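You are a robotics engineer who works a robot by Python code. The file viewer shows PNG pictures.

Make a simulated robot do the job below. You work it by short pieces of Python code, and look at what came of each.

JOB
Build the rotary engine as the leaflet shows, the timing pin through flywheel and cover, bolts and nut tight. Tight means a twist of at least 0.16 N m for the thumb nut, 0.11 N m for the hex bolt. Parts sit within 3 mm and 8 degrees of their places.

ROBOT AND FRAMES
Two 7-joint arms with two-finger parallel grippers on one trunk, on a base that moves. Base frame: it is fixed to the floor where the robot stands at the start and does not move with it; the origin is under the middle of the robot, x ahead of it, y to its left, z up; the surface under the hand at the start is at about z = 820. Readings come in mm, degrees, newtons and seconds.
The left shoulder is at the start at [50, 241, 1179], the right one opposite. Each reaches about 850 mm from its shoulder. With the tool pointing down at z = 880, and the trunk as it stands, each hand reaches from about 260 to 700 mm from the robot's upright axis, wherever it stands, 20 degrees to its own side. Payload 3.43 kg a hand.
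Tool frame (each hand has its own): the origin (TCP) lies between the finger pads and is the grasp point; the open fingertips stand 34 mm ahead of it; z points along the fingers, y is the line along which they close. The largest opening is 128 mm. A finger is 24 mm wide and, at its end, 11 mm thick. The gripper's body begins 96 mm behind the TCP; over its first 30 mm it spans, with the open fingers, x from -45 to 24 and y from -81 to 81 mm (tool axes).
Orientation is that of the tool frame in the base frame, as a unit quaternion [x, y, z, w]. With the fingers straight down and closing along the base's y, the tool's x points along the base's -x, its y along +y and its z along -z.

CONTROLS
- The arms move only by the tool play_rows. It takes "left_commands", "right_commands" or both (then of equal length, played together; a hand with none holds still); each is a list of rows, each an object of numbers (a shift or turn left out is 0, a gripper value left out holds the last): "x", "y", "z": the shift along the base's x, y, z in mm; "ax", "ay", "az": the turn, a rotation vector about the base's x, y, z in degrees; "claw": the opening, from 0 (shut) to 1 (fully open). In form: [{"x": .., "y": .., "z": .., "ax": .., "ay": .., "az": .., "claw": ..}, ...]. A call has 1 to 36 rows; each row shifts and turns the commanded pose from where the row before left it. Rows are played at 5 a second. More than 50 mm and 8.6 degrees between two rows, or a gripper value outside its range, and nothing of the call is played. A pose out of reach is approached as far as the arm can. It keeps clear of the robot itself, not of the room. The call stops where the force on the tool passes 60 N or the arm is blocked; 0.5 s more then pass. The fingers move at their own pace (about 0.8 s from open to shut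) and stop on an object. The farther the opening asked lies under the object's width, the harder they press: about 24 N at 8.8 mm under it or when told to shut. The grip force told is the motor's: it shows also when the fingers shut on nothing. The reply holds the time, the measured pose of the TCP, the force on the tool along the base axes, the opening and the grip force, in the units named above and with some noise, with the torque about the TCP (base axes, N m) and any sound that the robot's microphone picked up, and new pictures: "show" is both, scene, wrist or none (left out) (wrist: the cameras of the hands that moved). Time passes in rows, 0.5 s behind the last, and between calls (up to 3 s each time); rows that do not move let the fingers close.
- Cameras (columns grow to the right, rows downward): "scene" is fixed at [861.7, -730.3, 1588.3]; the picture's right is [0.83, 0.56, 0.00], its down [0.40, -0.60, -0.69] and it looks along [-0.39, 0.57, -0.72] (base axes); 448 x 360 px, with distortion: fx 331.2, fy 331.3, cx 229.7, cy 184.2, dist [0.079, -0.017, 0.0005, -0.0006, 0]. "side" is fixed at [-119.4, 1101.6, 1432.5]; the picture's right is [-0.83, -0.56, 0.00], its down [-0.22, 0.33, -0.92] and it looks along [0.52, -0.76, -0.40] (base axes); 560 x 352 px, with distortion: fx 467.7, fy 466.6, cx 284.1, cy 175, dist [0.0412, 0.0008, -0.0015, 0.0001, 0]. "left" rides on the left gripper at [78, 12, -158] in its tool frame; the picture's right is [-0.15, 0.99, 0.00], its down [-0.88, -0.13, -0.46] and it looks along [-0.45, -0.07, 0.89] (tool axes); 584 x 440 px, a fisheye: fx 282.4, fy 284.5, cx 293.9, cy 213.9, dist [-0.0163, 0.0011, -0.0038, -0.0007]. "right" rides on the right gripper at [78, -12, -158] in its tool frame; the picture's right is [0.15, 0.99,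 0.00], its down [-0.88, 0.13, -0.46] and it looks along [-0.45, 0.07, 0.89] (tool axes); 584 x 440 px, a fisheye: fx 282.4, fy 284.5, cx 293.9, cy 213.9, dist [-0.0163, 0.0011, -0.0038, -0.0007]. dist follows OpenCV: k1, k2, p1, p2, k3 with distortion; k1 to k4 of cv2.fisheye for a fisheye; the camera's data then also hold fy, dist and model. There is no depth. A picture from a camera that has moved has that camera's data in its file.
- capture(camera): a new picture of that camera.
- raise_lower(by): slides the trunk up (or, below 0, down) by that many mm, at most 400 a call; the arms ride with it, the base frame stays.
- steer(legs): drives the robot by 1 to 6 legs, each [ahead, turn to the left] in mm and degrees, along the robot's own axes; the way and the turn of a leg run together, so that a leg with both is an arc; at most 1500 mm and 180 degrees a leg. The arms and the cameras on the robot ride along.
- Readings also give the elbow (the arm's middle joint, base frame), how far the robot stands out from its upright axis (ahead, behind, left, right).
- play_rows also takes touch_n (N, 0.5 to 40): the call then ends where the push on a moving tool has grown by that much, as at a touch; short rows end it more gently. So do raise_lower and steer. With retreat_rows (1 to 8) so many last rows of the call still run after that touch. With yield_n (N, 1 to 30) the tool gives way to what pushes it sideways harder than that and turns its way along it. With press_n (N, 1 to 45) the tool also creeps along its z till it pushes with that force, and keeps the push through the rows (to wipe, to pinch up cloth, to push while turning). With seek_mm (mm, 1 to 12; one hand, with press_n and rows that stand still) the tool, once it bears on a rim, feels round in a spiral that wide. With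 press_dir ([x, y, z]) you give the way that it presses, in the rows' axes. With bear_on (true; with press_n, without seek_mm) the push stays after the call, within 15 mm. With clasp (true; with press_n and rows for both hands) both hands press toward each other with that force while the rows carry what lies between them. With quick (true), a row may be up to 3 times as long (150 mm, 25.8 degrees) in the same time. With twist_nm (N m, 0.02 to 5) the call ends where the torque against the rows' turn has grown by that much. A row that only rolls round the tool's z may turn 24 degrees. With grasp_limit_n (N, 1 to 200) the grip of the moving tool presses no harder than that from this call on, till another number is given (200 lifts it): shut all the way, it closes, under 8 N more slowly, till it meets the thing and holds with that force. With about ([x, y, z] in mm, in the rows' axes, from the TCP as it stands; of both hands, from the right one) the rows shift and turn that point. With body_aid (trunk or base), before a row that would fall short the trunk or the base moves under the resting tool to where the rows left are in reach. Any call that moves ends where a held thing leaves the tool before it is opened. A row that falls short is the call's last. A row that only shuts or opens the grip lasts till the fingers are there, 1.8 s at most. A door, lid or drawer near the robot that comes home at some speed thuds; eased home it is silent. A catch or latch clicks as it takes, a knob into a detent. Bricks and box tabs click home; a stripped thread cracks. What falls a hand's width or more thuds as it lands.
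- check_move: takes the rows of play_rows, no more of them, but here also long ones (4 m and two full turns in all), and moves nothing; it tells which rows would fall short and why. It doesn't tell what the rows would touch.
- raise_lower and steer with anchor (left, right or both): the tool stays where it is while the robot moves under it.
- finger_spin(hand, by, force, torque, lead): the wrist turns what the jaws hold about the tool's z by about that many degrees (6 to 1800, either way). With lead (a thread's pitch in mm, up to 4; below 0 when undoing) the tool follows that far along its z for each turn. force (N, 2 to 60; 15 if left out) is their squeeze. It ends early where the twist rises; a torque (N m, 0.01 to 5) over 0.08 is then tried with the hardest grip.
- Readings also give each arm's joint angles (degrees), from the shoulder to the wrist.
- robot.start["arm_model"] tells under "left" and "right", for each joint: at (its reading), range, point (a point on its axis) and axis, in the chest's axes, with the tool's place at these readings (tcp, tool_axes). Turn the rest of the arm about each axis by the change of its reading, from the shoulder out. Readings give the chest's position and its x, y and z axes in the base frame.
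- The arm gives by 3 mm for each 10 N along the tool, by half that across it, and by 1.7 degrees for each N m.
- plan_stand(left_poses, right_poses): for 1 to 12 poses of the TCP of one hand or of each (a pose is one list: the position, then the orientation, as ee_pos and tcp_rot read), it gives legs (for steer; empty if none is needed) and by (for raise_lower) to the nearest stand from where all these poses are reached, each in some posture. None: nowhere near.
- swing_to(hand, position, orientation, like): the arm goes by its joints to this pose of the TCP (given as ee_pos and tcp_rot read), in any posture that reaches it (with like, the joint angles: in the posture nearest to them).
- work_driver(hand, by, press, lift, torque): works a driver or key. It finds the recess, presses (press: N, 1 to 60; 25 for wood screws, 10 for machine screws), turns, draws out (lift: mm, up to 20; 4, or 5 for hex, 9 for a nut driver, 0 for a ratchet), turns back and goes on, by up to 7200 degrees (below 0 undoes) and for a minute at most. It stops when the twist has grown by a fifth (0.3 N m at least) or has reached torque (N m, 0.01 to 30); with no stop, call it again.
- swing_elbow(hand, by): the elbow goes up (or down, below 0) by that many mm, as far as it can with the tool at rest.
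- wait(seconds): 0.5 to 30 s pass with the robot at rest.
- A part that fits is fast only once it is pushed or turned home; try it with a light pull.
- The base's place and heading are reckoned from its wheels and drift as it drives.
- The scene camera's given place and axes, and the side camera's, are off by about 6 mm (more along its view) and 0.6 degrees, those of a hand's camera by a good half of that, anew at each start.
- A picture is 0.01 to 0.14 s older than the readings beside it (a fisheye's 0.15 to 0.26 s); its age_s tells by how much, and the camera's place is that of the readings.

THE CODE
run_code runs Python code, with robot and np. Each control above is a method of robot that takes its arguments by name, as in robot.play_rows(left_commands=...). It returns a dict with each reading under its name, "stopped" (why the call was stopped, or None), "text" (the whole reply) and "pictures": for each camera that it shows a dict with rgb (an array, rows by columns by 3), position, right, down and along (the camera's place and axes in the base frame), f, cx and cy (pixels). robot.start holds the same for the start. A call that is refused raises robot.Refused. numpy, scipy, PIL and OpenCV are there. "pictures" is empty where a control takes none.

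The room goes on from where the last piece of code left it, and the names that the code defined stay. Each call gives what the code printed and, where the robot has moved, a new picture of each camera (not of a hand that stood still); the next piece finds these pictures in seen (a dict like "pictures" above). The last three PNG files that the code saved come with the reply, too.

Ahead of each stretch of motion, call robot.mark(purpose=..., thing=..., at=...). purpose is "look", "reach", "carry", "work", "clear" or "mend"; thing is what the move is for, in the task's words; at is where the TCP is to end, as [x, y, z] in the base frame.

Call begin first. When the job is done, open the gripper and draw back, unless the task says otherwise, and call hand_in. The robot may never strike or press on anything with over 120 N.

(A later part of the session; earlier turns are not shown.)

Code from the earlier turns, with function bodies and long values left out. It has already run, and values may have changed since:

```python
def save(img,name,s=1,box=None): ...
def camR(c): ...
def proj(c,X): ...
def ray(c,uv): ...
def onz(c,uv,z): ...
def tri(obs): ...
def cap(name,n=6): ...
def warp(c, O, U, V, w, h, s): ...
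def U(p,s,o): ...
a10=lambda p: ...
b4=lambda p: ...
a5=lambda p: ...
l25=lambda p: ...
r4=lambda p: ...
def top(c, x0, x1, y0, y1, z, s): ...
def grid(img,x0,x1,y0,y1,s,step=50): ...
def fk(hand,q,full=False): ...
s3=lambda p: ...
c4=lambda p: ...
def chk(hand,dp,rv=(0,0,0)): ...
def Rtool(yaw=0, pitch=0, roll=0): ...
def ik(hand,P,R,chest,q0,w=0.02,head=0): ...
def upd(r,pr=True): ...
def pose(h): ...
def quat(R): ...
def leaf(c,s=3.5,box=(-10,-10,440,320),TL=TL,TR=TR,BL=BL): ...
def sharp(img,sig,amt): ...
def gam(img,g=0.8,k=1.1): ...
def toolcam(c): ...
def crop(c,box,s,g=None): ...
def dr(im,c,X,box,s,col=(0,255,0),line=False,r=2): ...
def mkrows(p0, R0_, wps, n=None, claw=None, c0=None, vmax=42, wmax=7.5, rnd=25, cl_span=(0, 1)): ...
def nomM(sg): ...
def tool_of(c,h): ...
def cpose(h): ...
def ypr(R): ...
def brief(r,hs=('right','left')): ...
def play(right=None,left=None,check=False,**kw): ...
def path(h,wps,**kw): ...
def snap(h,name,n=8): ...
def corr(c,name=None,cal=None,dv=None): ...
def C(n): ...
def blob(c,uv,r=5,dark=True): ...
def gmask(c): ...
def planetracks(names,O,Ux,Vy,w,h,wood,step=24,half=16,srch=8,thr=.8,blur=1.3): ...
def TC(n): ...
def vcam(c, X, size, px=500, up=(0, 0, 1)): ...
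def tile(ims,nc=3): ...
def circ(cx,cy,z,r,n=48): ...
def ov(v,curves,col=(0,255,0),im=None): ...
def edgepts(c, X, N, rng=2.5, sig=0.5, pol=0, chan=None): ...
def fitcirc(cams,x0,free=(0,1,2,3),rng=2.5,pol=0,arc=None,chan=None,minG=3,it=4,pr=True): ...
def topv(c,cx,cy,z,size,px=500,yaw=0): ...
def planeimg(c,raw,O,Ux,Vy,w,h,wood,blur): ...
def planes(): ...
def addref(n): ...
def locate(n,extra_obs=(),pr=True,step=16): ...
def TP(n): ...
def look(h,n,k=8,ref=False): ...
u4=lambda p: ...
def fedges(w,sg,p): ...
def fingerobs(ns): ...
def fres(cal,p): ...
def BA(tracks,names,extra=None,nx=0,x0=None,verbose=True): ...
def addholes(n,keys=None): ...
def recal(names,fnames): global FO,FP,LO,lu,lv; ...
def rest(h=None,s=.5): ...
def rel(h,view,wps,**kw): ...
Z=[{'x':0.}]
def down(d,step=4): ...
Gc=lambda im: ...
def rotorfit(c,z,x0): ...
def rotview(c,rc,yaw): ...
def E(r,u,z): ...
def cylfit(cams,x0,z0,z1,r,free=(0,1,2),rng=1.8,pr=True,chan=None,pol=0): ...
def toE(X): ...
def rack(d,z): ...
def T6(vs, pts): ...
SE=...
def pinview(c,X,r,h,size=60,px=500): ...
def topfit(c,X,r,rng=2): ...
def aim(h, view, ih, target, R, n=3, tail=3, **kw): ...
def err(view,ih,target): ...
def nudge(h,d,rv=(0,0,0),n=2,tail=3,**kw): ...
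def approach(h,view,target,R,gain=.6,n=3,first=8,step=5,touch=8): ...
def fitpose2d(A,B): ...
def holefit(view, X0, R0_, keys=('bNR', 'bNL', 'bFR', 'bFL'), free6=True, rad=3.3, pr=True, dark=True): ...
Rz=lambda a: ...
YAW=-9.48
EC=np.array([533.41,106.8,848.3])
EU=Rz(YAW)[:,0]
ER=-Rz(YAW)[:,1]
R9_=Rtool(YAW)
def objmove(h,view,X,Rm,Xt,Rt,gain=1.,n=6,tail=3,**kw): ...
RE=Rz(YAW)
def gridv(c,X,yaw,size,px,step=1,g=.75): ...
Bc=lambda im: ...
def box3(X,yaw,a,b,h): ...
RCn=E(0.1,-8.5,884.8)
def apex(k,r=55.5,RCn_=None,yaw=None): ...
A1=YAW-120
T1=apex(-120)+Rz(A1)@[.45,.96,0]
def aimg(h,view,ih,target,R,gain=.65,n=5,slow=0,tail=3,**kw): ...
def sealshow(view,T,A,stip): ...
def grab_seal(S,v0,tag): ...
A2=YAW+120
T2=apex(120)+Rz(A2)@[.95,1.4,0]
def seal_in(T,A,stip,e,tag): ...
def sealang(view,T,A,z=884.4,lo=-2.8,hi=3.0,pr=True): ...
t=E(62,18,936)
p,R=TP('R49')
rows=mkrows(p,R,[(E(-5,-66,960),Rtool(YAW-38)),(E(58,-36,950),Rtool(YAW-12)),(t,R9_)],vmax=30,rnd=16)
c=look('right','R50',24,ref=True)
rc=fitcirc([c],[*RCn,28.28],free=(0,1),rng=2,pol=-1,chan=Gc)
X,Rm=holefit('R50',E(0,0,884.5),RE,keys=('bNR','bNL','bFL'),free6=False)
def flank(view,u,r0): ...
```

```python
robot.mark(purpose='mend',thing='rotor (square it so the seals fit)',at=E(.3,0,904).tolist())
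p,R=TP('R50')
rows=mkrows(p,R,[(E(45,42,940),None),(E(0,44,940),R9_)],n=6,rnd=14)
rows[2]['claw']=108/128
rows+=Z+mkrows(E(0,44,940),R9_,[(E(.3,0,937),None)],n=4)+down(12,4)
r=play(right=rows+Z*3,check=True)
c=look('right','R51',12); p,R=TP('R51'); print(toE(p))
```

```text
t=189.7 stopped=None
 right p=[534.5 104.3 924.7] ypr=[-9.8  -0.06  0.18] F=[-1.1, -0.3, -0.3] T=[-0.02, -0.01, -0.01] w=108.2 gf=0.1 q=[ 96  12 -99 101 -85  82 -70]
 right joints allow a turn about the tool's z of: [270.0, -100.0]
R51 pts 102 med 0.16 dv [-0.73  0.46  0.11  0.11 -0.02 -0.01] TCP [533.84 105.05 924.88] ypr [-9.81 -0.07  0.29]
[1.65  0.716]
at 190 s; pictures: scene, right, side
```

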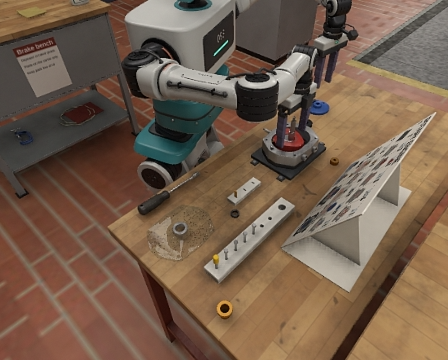

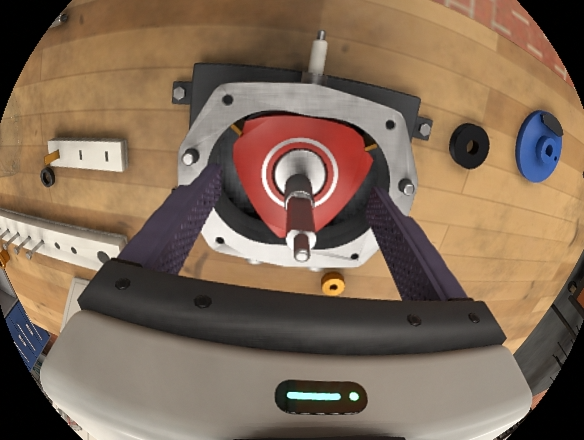

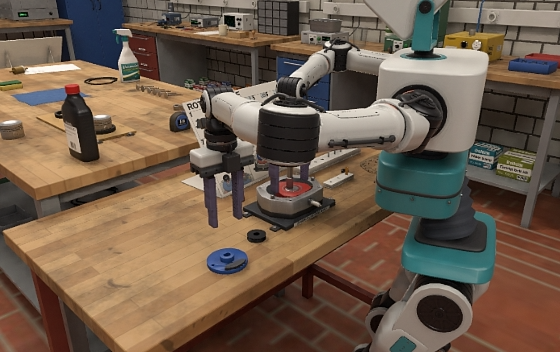

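```python
r=approach('right','R51',E(.3,0,901),R9_,gain=.75,first=4,step=4,touch=5)
c=look('right','R52',12); p,R=TP('R52'); print(toE(p))
def state(view):
    c=C(view); a1=sealang(view,T1,A1); a2=sealang(view,T2,A2)
    rc=fitcirc([c],[*RCn,28.28],free=(0,1),rng=2,pol=-1,chan=Gc,pr=False); print('rotor',toE(rc).round(2))
    save(tile([gridv(c,T1-[0,0,.3],A1,24,500),gridv(c,T2-[0,0,.3],A2,24,500),gridv(c,apex(0),YAW,30,500)],3),'a.png')
state('R52')
```

```text
t=191.9 stopped=None
 right p=[533.6 107.3 901. ] ypr=[-9.42  0.01  0.29] F=[0.2, -1.1, 0.1] T=[0.01, 0.01, 0.0] w=108.2 gf=0.0 q=[  94   11 -100  100  -88   80  -71]
 right joints allow a turn about the tool's z of: [240.0, -100.0]
R52 pts 78 med 0.16 dv [-0.31 -0.1   0.06  0.02  0.    0.14] TCP [533.26 107.46 901.02] ypr [-9.28  0.    0.31]
[-0.627 -0.252]
R52 ang(ccw) -7.8 off -0.26 | chroma -7.8 off -0.28
R52 ang(ccw) 0.5 off -0.09 | chroma 2.0 off -0.10
rotor [ 0.04 -8.34]
at 192 s; pictures: scene, right, side, a.png
```

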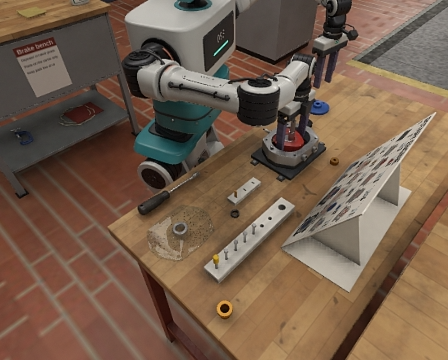

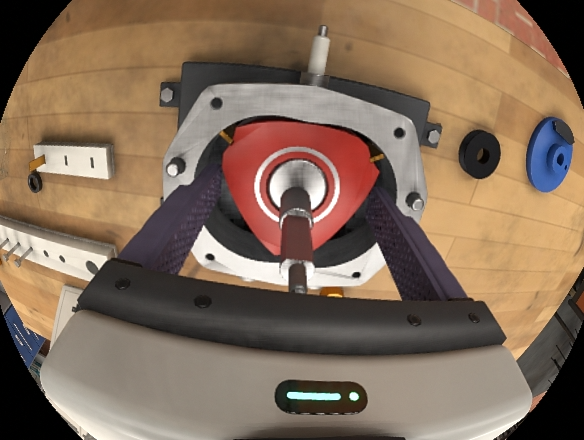

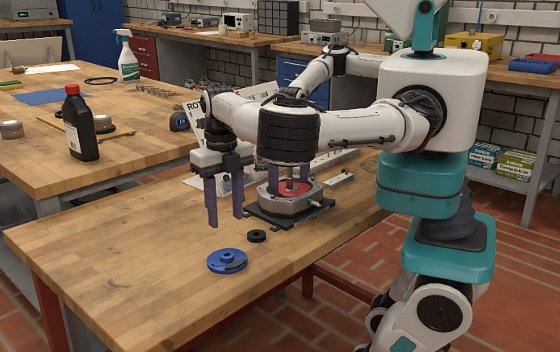

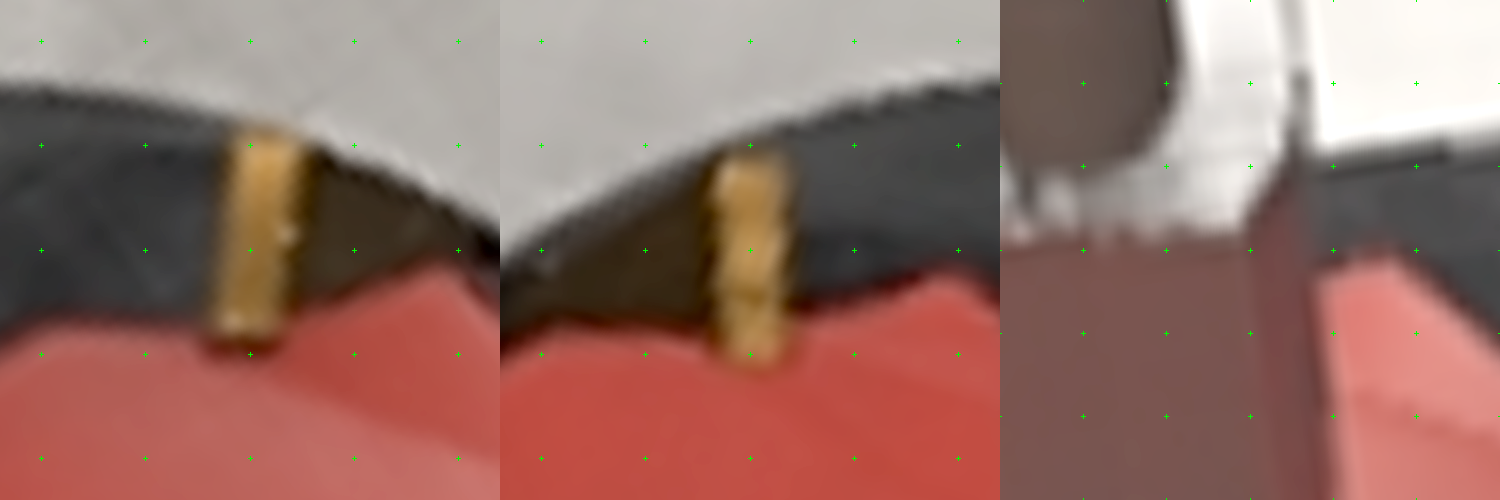

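```python
r=nudge('right',.9*ER)
c=look('right','R53',12); p,R=TP('R53'); f=toE(p+R@[0,0,25]); print(f)
if -.15<f[0]<.9:
    r=play(right=[{'claw':0.}]+Z*3,grasp_limit_n=7)
    c=look('right','R54',16); p,R=TP('R54'); print(toE(p)); state('R54')
```

```text
t=193.0 stopped=None
 right p=[535.5 106.9 901.4] ypr=[-9.37  0.01  0.25] F=[-0.2, 0.0, 0.2] T=[0.0, 0.03, 0.05] w=108.2 gf=0.0 q=[  94   11 -100  100  -88   80  -71]
 right joints allow a turn about the tool's z of: [240.0, -100.0]
R53 pts 77 med 0.17 dv [-1.56 -0.16 -0.95  0.07  0.03  0.1 ] TCP [533.82 107.03 900.37] ypr [-9.27 -0.04  0.31]
[-0.431  0.346]
at 193 s; pictures: scene, side
```

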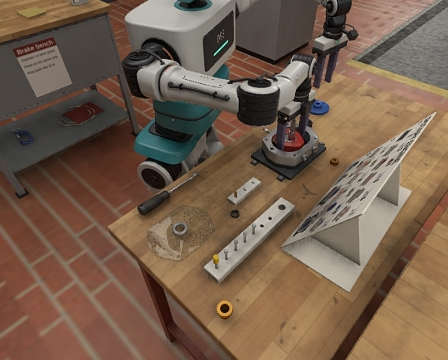

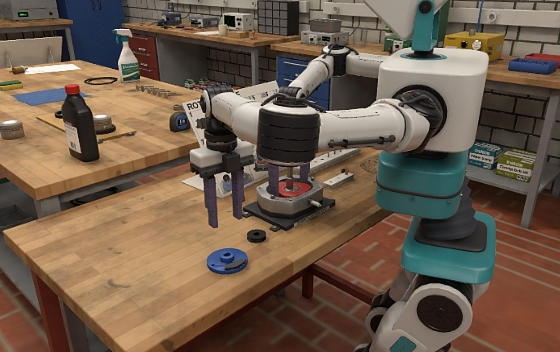

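```python
d=.5*ER
r=play(right=[{'x':d[0],'y':d[1]},{'x':0.},{'claw':0.}]+Z*3,grasp_limit_n=7)
c=look('right','R54',16); p,R=TP('R54'); print(toE(p)); state('R54')
```

```text
t=195.4 stopped=None
 right p=[535.3 104.3 900.9] ypr=[-9.31  0.11  0.15] F=[0.1, 0.1, -0.5] T=[0.04, 0.01, -0.02] w=96.7 gf=7.3 q=[  94   11 -100  100  -88   80  -71]
 right joints allow a turn about the tool's z of: [240.0, -100.0]
R54 pts 76 med 0.16 dv [-1.36  1.2   0.2   0.14  0.15  0.02] TCP [533.55 105.93 900.89] ypr [-9.28 -0.05  0.26]
[0.83  0.283]
R54 ang(ccw) -9.8 off -0.35 | chroma -9.5 off -0.33
R54 ang(ccw) 1.3 off 0.08 | chroma 1.7 off 0.05
rotor [ 0.31 -8.53]
at 195 s; pictures: scene, right, side, a.png
```

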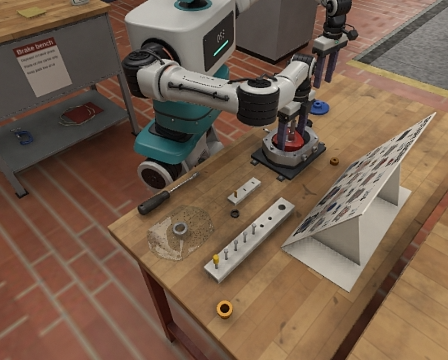

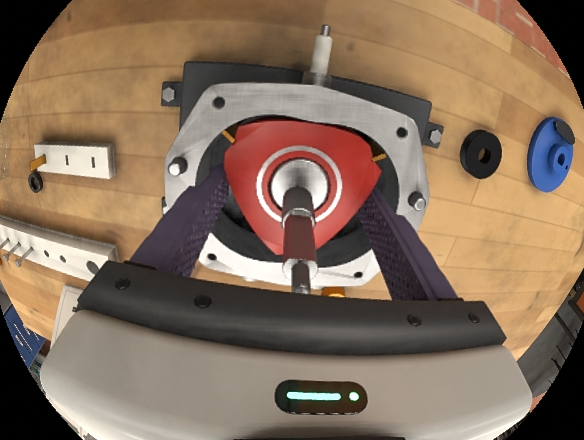

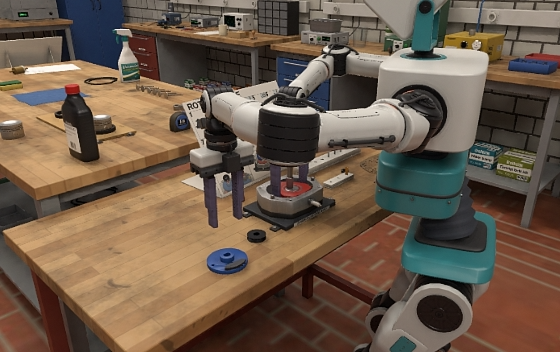

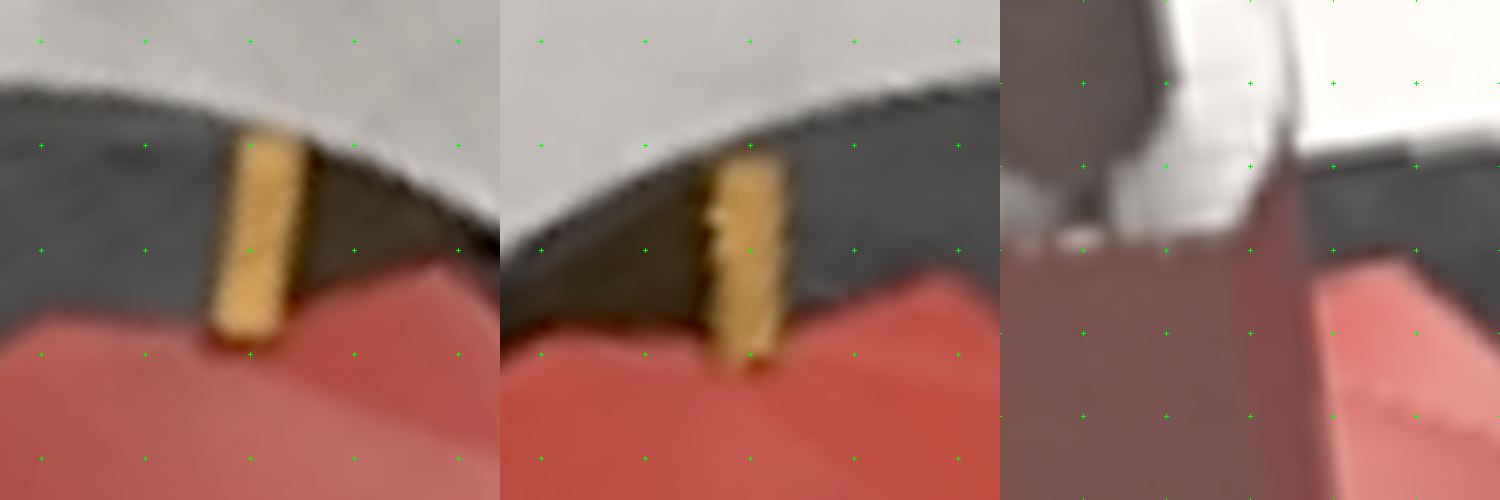

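```python
r=nudge('right',-.35*ER-.7*EU,rv=(0,0,-1.0),n=4)
c=look('right','R55',16); p,R=TP('R55'); print(toE(p)); state('R55')
```

```text
t=196.9 stopped=None
 right p=[533.2 106.4 900.9] ypr=[-10.26   0.21   0.21] F=[1.4, -2.0, -0.2] T=[0.02, -0.08, 0.03] w=96.7 gf=7.0 q=[  94   11 -100  100  -88   80  -70]
 right joints allow a turn about the tool's z of: [240.0, -100.0]
R55 pts 80 med 0.15 dv [-0.25 -0.1   0.06  0.02  0.05 -0.03] TCP [532.76 106.33 900.91] ypr [-10.29   0.15   0.22]
[ 0.57  -0.561]
R55 ang(ccw) -5.8 off -1.46 | chroma -4.7 off -1.48
R55 ang(ccw) 2.2 off 0.02 | chroma 2.1 off 0.02
rotor [-0.1  -9.33]
at 197 s; pictures: scene, side, a.png
```

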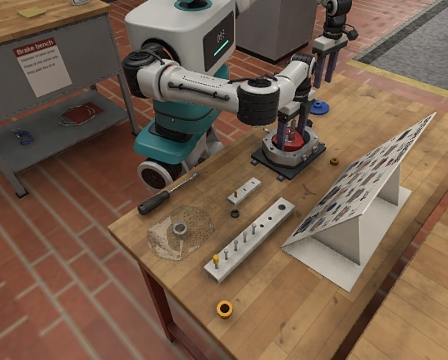

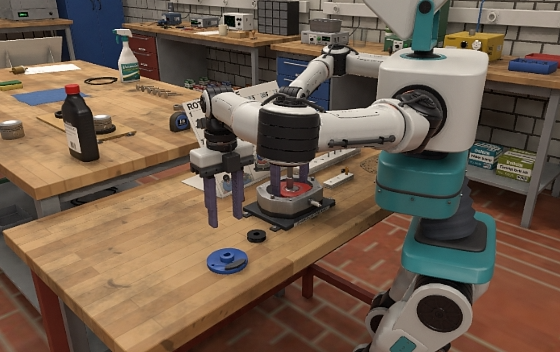

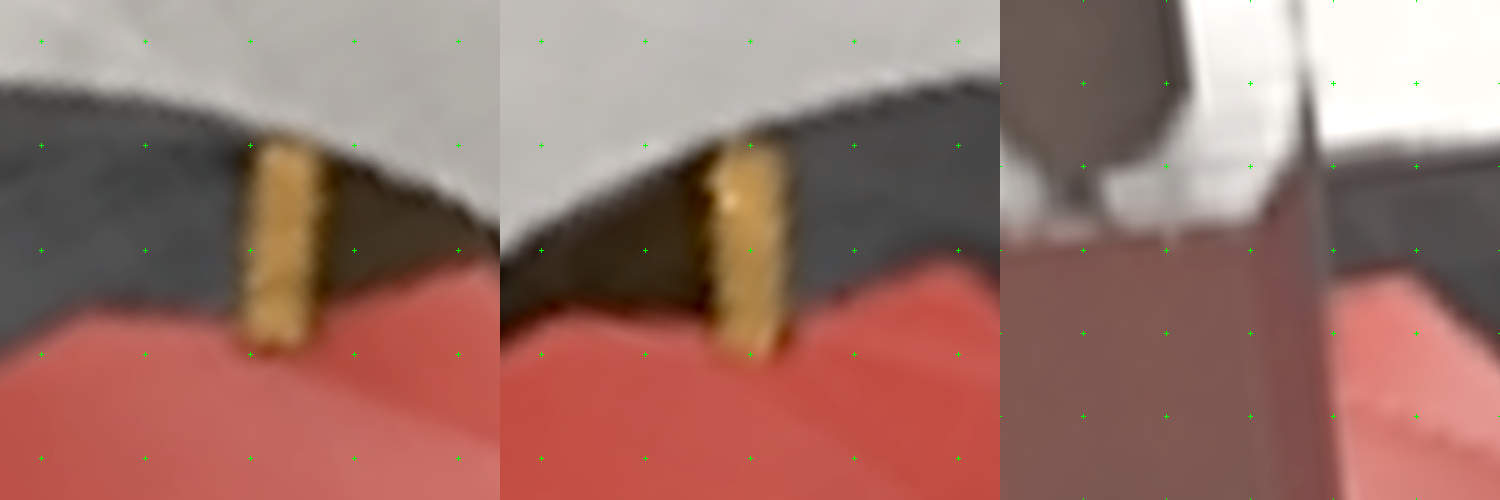

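```python
robot.mark(purpose='clear',thing='rotor',at=E(0,-50,945).tolist())
r=play(right=[{'claw':107/128}],grasp_limit_n=200)
p,R=cpose('right')
S=SE[2]; t=S+[0,0,26]
rows=mkrows(p,R,[(p+[0,0,20],None)],n=3)+mkrows(p+[0,0,20],R,[(p+[0,0,42],None),(E(0,-52,946),R9_),(E(90,-56,946),None),([t[0],t[1],942],None),(t+[0,0,28],None)],vmax=30,rnd=12)
k=next(i for i in range(len(rows)) if toE(p+np.sum([[q.get(a,0) for a in 'xyz'] for q in rows[:i+1]],0))[0]>70); rows[k]['claw']=14/128
print(len(rows),k)
robot.mark(purpose='reach',thing='third apex seal',at=t.tolist())
r=play(right=rows+down(14,3.5)+Z*3,check=True)
c=look('right','R56',12); g1=gridv(c,S,YAW,24,500)
r=approach('right','R56',t,R9_,gain=.7,first=6,step=3,touch=4)
r=rest('right')
c=look('right','R57',12); e=err('R57',[0,0,26],S); print(toE(EC+e))
save(tile([g1,gridv(c,S,YAW,24,500)],2),'a.png')
```

```text
t=197.9 stopped=None
 right p=[533.1 105.6 902.8] ypr=[-10.28   0.1    0.15] F=[0.0, -1.0, 1.0] T=[0.0, 0.03, -0.01] w=106.7 gf=0.1 q=[  94   11 -100  100  -88   80  -70]
 right joints allow a turn about the tool's z of: [240.0, -100.0]
19 9
t=203.1 stopped=None
 right p=[ 495.3 -171.2  898.7] ypr=[-9.56 -0.29 -0.12] F=[0.3, -0.1, 0.7] T=[-0.01, -0.02, 0.0] w=13.9 gf=0.0 q=[  96   69 -107  140  -97   81  -88]
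 right joints allow a turn about the tool's z of: [260.0, -80.0]
R56 pts 96 med 0.25 dv [-0.82  0.07 -0.98  0.01  0.05  0.01] TCP [ 494.32 -171.06  897.63] ypr [-9.54 -0.34 -0.12]
t=204.7 stopped=None
 right p=[ 496.5 -171.6  885.6] ypr=[-9.65 -0.01  0.09] F=[-0.1, 0.4, -0.3] T=[-0.02, -0.01, -0.01] w=13.9 gf=0.1 q=[  94   69 -108  139 -100   80  -88]
 right joints allow a turn about the tool's z of: [260.0, -80.0]
t=205.2 stopped=None
 right p=[ 496.5 -171.7  885.6] ypr=[-9.65  0.    0.09] F=[0.5, 0.6, 0.0] T=[-0.01, -0.01, -0.04] w=13.9 gf=0.2 q=[  94   69 -108  139 -100   80  -88]
R57 pts 98 med 0.23 dv [-0.46 -0.15  0.62  0.09  0.03  0.13] TCP [ 495.93 -171.46  886.2 ] ypr [-9.52 -0.04  0.18]
err [-0.62  0.22  0.13]
[-0.111 -0.647]
at 205 s; pictures: scene, right, side, a.png
```

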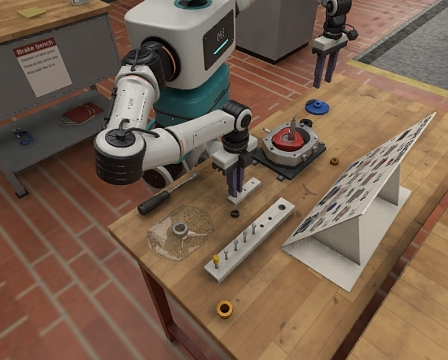

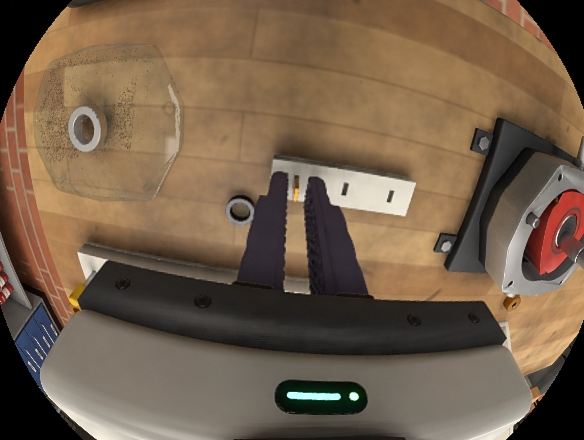

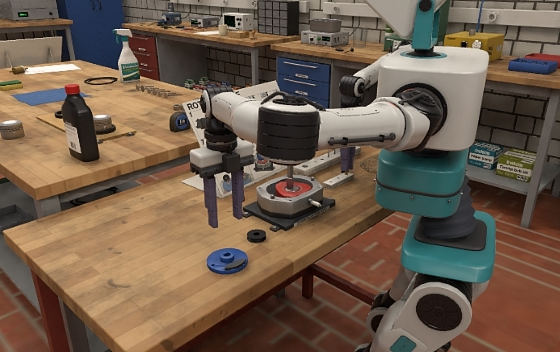

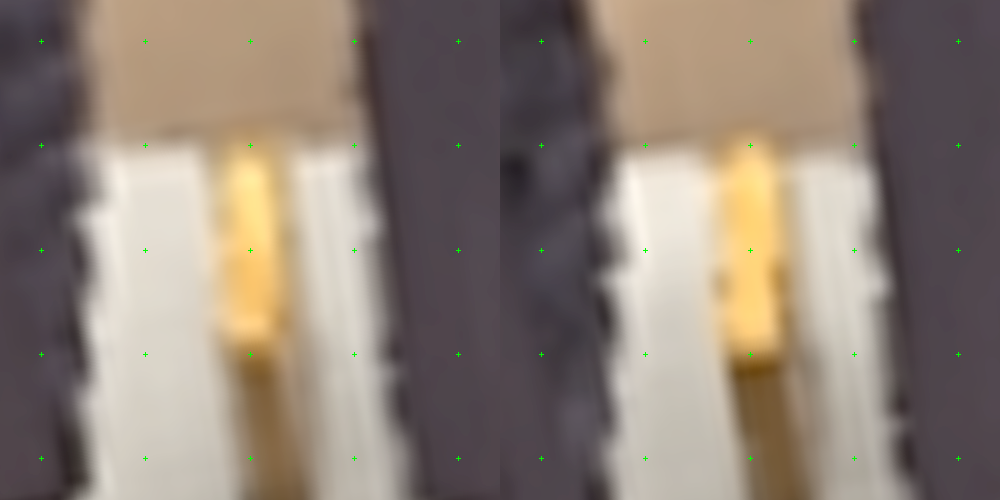

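```python
r=play(right=[{'claw':0.}]+Z*2)
c=look('right','R58',12); p,R=TP('R58'); SIH=R.T@(SE[2]-p); print(SIH)
stip=np.array([SIH[0]-.05,0,SIH[2]+34.5]); RCn=E(-.1,-9.3,884.8)
A3=YAW; Rs=R9_
if r['right_grip_width']>1:
    t=apex(0)+[0,0,50]-Rs@stip
    robot.mark(purpose='carry',thing='third apex seal',at=list(apex(0)+[0,0,35]))
    rows=mkrows(p,R,[(p+[0,0,22],None)],n=4)+mkrows(p+[0,0,22],R,[(p+[0,0,80],Rs),(t+[3,-45,8],Rs),(t,Rs)],vmax=32,rnd=18)
    r=play(right=rows+Z*3,check=True)
    c=look('right','R59',16,ref=True)
    p,R=TP('R59'); S=p+R@stip
    rc=fitcirc([c],[*RCn,28.28],free=(0,1),rng=2,pol=-1,chan=Gc,pr=False); print('rotor',toE(rc).round(2)); sealang('R59',T1,A1); sealang('R59',T2,A2)
    save(tile([gridv(c,apex(0),A3,30,600),ov(vcam(c,S+[0,0,10],30,600),box3(S+[0,0,34.5],A3,10,3,34.5))],2),'a.png')
```

```text
t=206.4 stopped=None
 right p=[ 496.6 -171.8  885.6] ypr=[-9.65  0.    0.09] F=[0.0, 0.1, 0.2] T=[-0.02, -0.01, -0.02] w=1.9 gf=23.9 q=[  94   69 -108  139 -100   80  -88]
 right joints allow a turn about the tool's z of: [260.0, -80.0]
R58 pts 96 med 0.21 dv [-0.55 -0.19  0.67  0.1   0.01  0.12] TCP [ 495.99 -171.52  886.28] ypr [-9.53 -0.03  0.18]
[-0.578 -0.062 26.206]
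t=210.5 stopped=None
 right p=[579.6 100.1 995.9] ypr=[-9.56  0.15 -0.46] F=[-0.1, 1.2, 0.0] T=[0.01, 0.0, -0.02] w=1.9 gf=24.4 q=[104  12 -96  91 -77  87 -81]
 right joints allow a turn about the tool's z of: [280.0, -90.0]
R59 pts 184 med 0.12 dv [-0.01  0.19  0.05  0.05  0.08  0.02] TCP [579.41 100.45 995.86] ypr [-9.53  0.07 -0.42]
rotor [-0.32 -9.46]
R59 ang(ccw) -5.6 off -1.69 | chroma -4.2 off -1.69
R59 ang(ccw) 2.7 off 0.04 | chroma 1.9 off 0.04
at 211 s; pictures: scene, right, side, a.png
```

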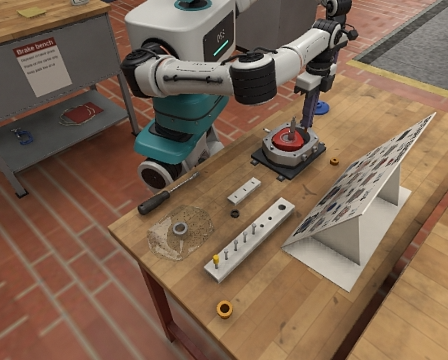

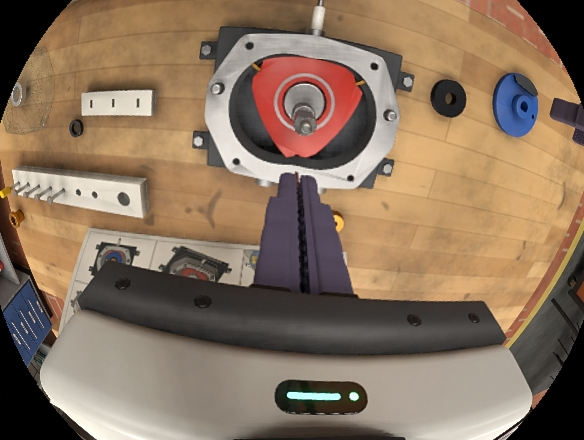

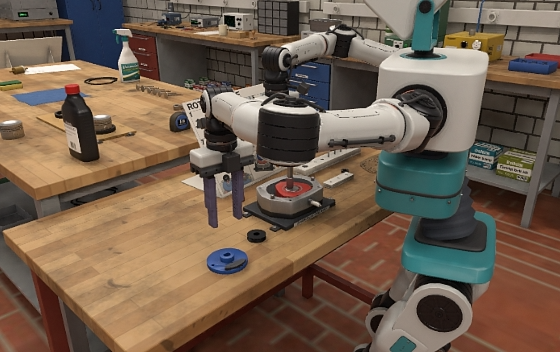

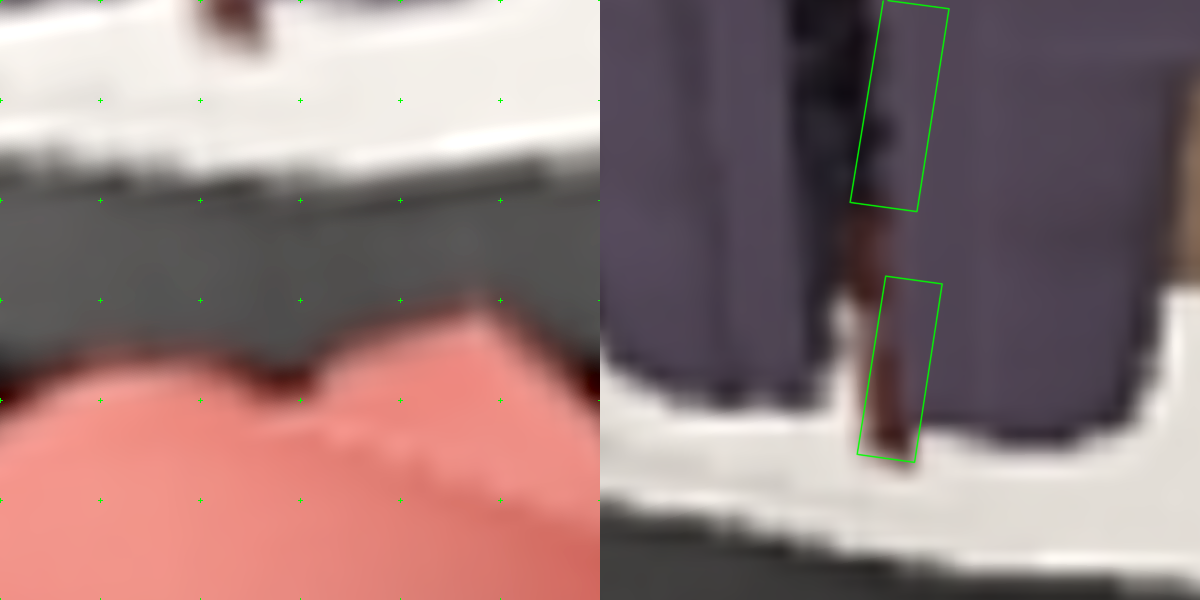

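```python
T3=apex(0)+Rz(A3)@[.35,.9,0]
r=aimg('right','R59',stip,T3+[0,0,4],Rs,n=5,slow=10)
c=look('right','R60',16); e=sealshow('R60',T3,A3,stip)
```

```text
t=213.0 stopped=None
 right p=[579.5 100.5 948.5] ypr=[-9.49  0.01 -0.11] F=[1.0, -0.7, -0.4] T=[-0.02, 0.0, -0.03] w=1.9 gf=23.9 q=[ 99  12 -99  93 -81  83 -80]
 right joints allow a turn about the tool's z of: [280.0, -90.0]
R60 pts 135 med 0.14 dv [-1.45  0.6   1.11  0.06 -0.08  0.02] TCP [578.27 101.31 949.7 ] ypr [-9.46  0.08 -0.04]
radial,ccw,z [-0.69  0.94  4.2 ]
at 213 s; pictures: scene, right, side, a.png
```

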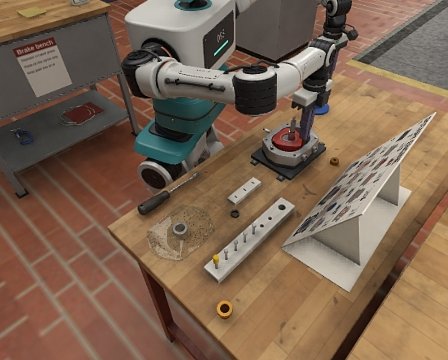

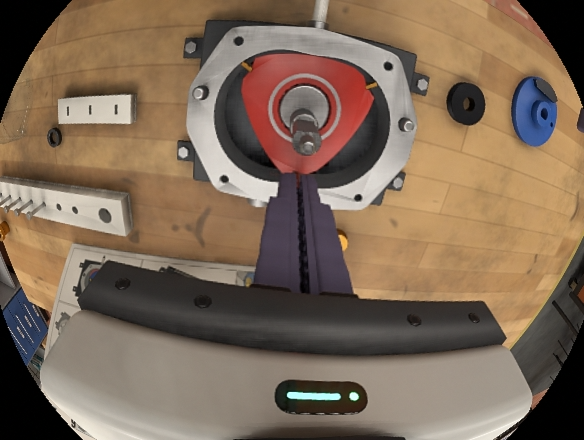

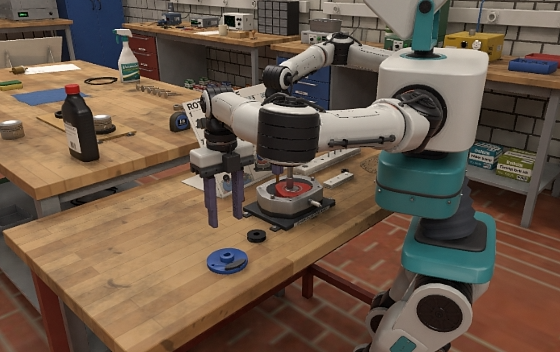

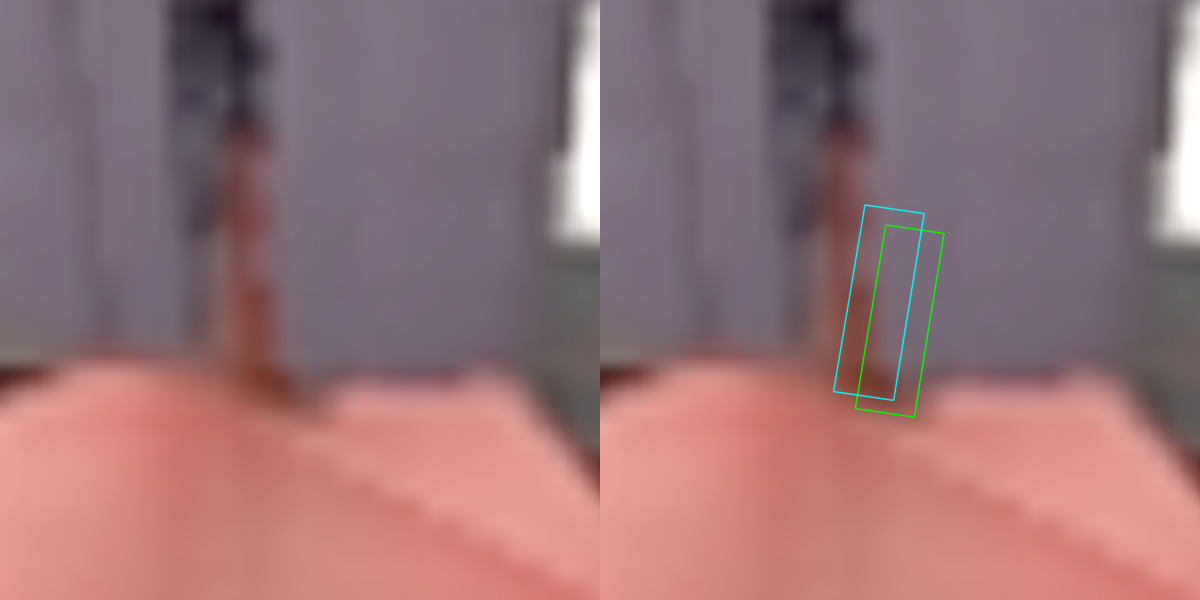

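```python
r=nudge('right',Rz(A3)@[.6,-.85,-1.7])
c=look('right','R61',16); e=sealshow('R61',T3,A3,stip)
if abs(e[0])<.55 and abs(e[1])<.45: e,stp=seal_in(T3,A3,stip,e,'R62')
```

```text
t=214.1 stopped=None
 right p=[580.3  99.9 948.7] ypr=[-9.55  0.14 -0.18] F=[0.0, 0.7, 0.2] T=[-0.03, 0.0, 0.0] w=1.9 gf=23.8 q=[ 99  13 -99  93 -81  83 -80]
 right joints allow a turn about the tool's z of: [280.0, -90.0]
R61 pts 139 med 0.13 dv [-1.19 -0.97 -0.58  0.15  0.04  0.06] TCP [579.03  99.38 948.02] ypr [-9.5   0.08 -0.04]
radial,ccw,z [ 0.38 -0.85  2.51]
at 214 s; pictures: scene, side, a.png
```

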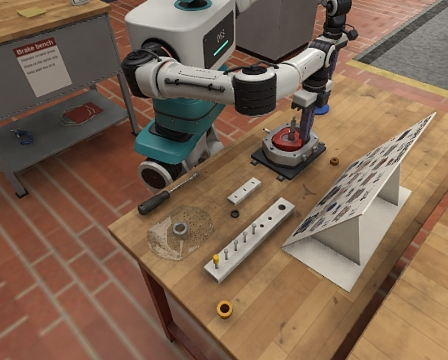

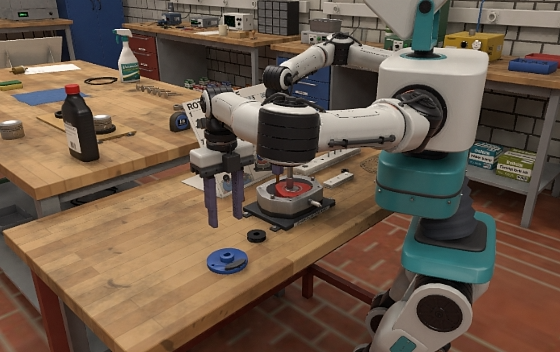

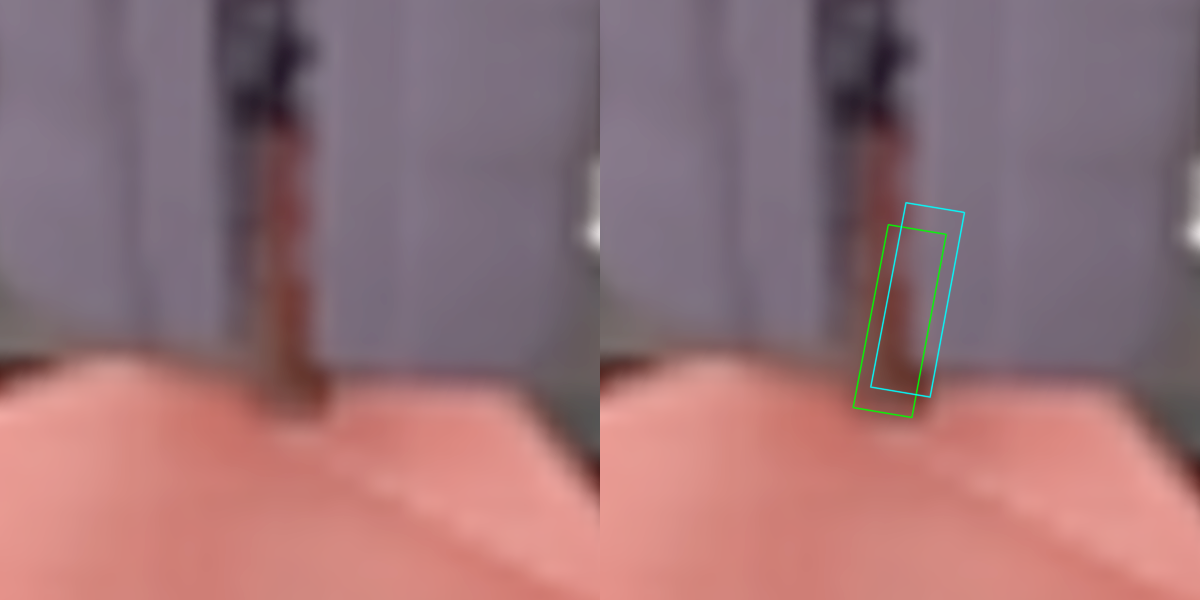

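```python
T3=apex(0)+Rz(A3)@[.4,.55,0]; e=sealshow('R61',T3,A3,stip)
e,stp=seal_in(T3,A3,stip,e,'R62')
```

```text
radial,ccw,z [ 0.33 -0.5   2.51]
t=218.1 stopped=stopped in row 17 (right hand): the force on the tool changed by as much as was asked; the commanded pose now lies on the row's line, as far along as the tool got
 right p=[580.7  98.6 920.2] ypr=[-9.49  0.01 -0.12] F=[0.0, -0.3, 0.2] T=[0.04, 0.02, 0.01] w=1.9 gf=23.9 q=[  97   12 -101   93  -84   80  -80]
 right joints allow a turn about the tool's z of: [280.0, -90.0] | stopped in row 17 (right hand): the force on the tool changed by as much as was asked; the commanded pose now lies on the row's line, as far along as the tool got
t=218.6 stopped=None
 right p=[580.7  98.6 920.1] ypr=[-9.49  0.01 -0.12] F=[0.3, -0.1, 0.3] T=[0.01, -0.03, -0.01] w=1.9 gf=23.9 q=[  97   12 -101   93  -84   80  -80]
R62 pts 111 med 0.14 dv [-0.94  1.29 -0.4   0.11 -0.03  0.  ] TCP [579.84 100.15 919.73] ypr [-9.48  0.02 -0.02]
radial,ccw,z [  0.95   0.42 -25.77]
at 219 s; pictures: scene, right, side, a.png
```

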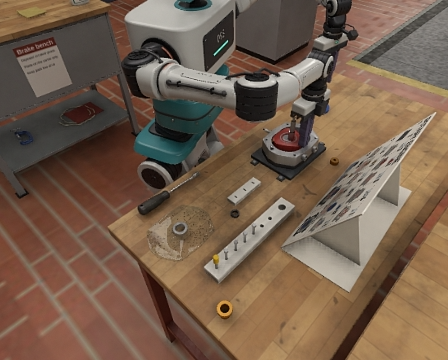

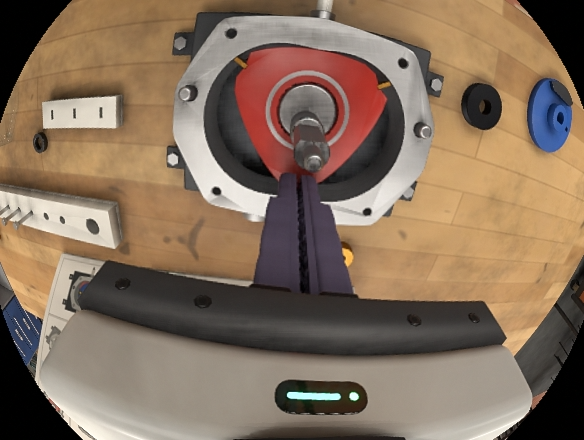

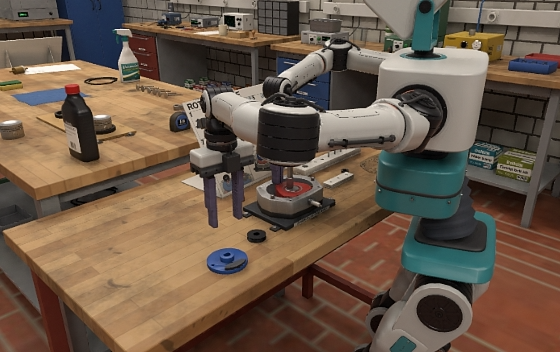

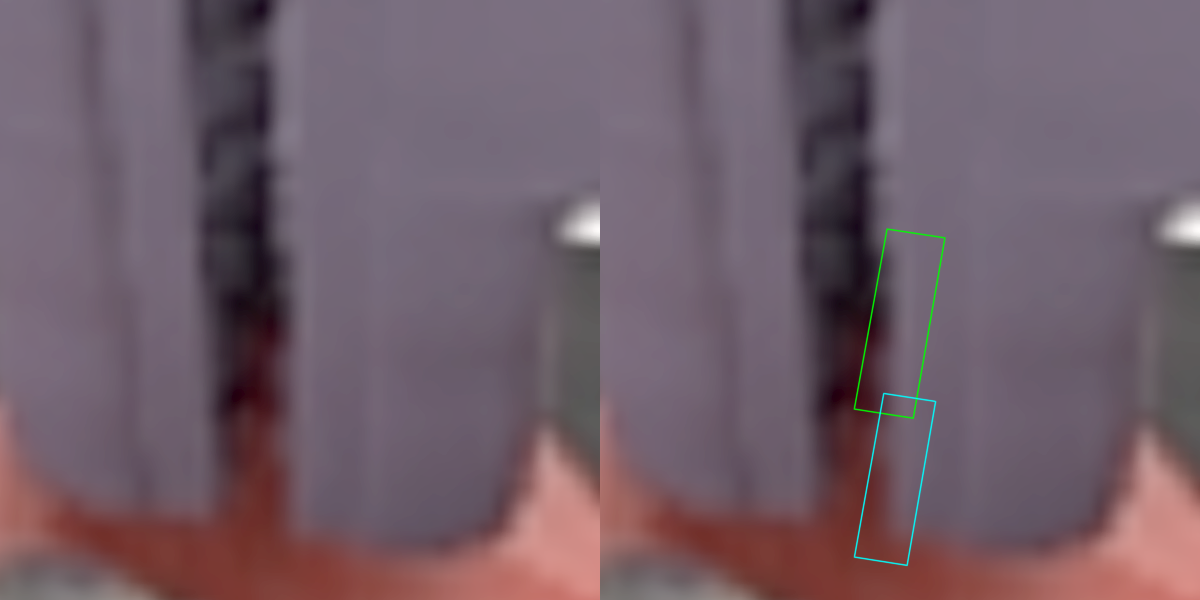

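```python
robot.mark(purpose='clear',thing='third apex seal',at=[580,100,965])
r=play(right=[{'claw':16/128}]+Z)
p,R=cpose('right')
r=play(right=mkrows(p,R,[(p+[0,0,45],None)],n=4)+Z*3)
c=look('right','R63',24)
T1=apex(-120); 
def state3(view):
    c=C(view)
    for T,A in((T1,A1),(T2,A2),(T3,A3)): sealang(view,T,A)
    rc=fitcirc([c],[*RCn,28.28],free=(0,1),rng=2,pol=-1,chan=Gc,pr=False); print('rotor',toE(rc).round(2))
    save(tile([gridv(c,T-[0,0,.3],A,24,500) for T,A in((T1,A1),(T2,A2),(T3,A3))],3),'a.png')
state3('R63')
vs={n:vcam(C(n),[437,-357,830],220) for n in ['R0','R57','R43a','L0','R3','scene']}
save(tile([v['rgb'] for v in vs.values()]),'b.png')
```

```text
t=219.3 stopped=None
 right p=[580.7  98.6 920.2] ypr=[-9.48  0.01 -0.12] F=[0.1, -0.6, -0.4] T=[0.0, 0.01, 0.01] w=15.9 gf=0.2 q=[  97   12 -101   93  -84   80  -80]
 right joints allow a turn about the tool's z of: [280.0, -90.0]
t=221.0 stopped=None
 right p=[581.1  98.3 964.8] ypr=[-9.58  0.15 -0.08] F=[0.5, 0.3, 0.4] T=[0.01, -0.01, 0.02] w=15.9 gf=0.1 q=[100  13 -98  93 -80  84 -80]
 right joints allow a turn about the tool's z of: [280.0, -90.0]
R63 pts 145 med 0.13 dv [-0.94  0.7  -0.61  0.12  0.08  0.1 ] TCP [579.94  99.46 964.07] ypr [-9.49  0.05  0.03]
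R63 ang(ccw) -3.3 off 0.04 | chroma -3.9 off 0.03
R63 ang(ccw) -0.0 off -0.07 | chroma 1.0 off -0.04
R63 ang(ccw) -7.4 off 0.96 | chroma -6.6 off 0.92
rotor [-0.21 -9.38]
at 221 s; pictures: scene, right, side, a.png, b.png
```

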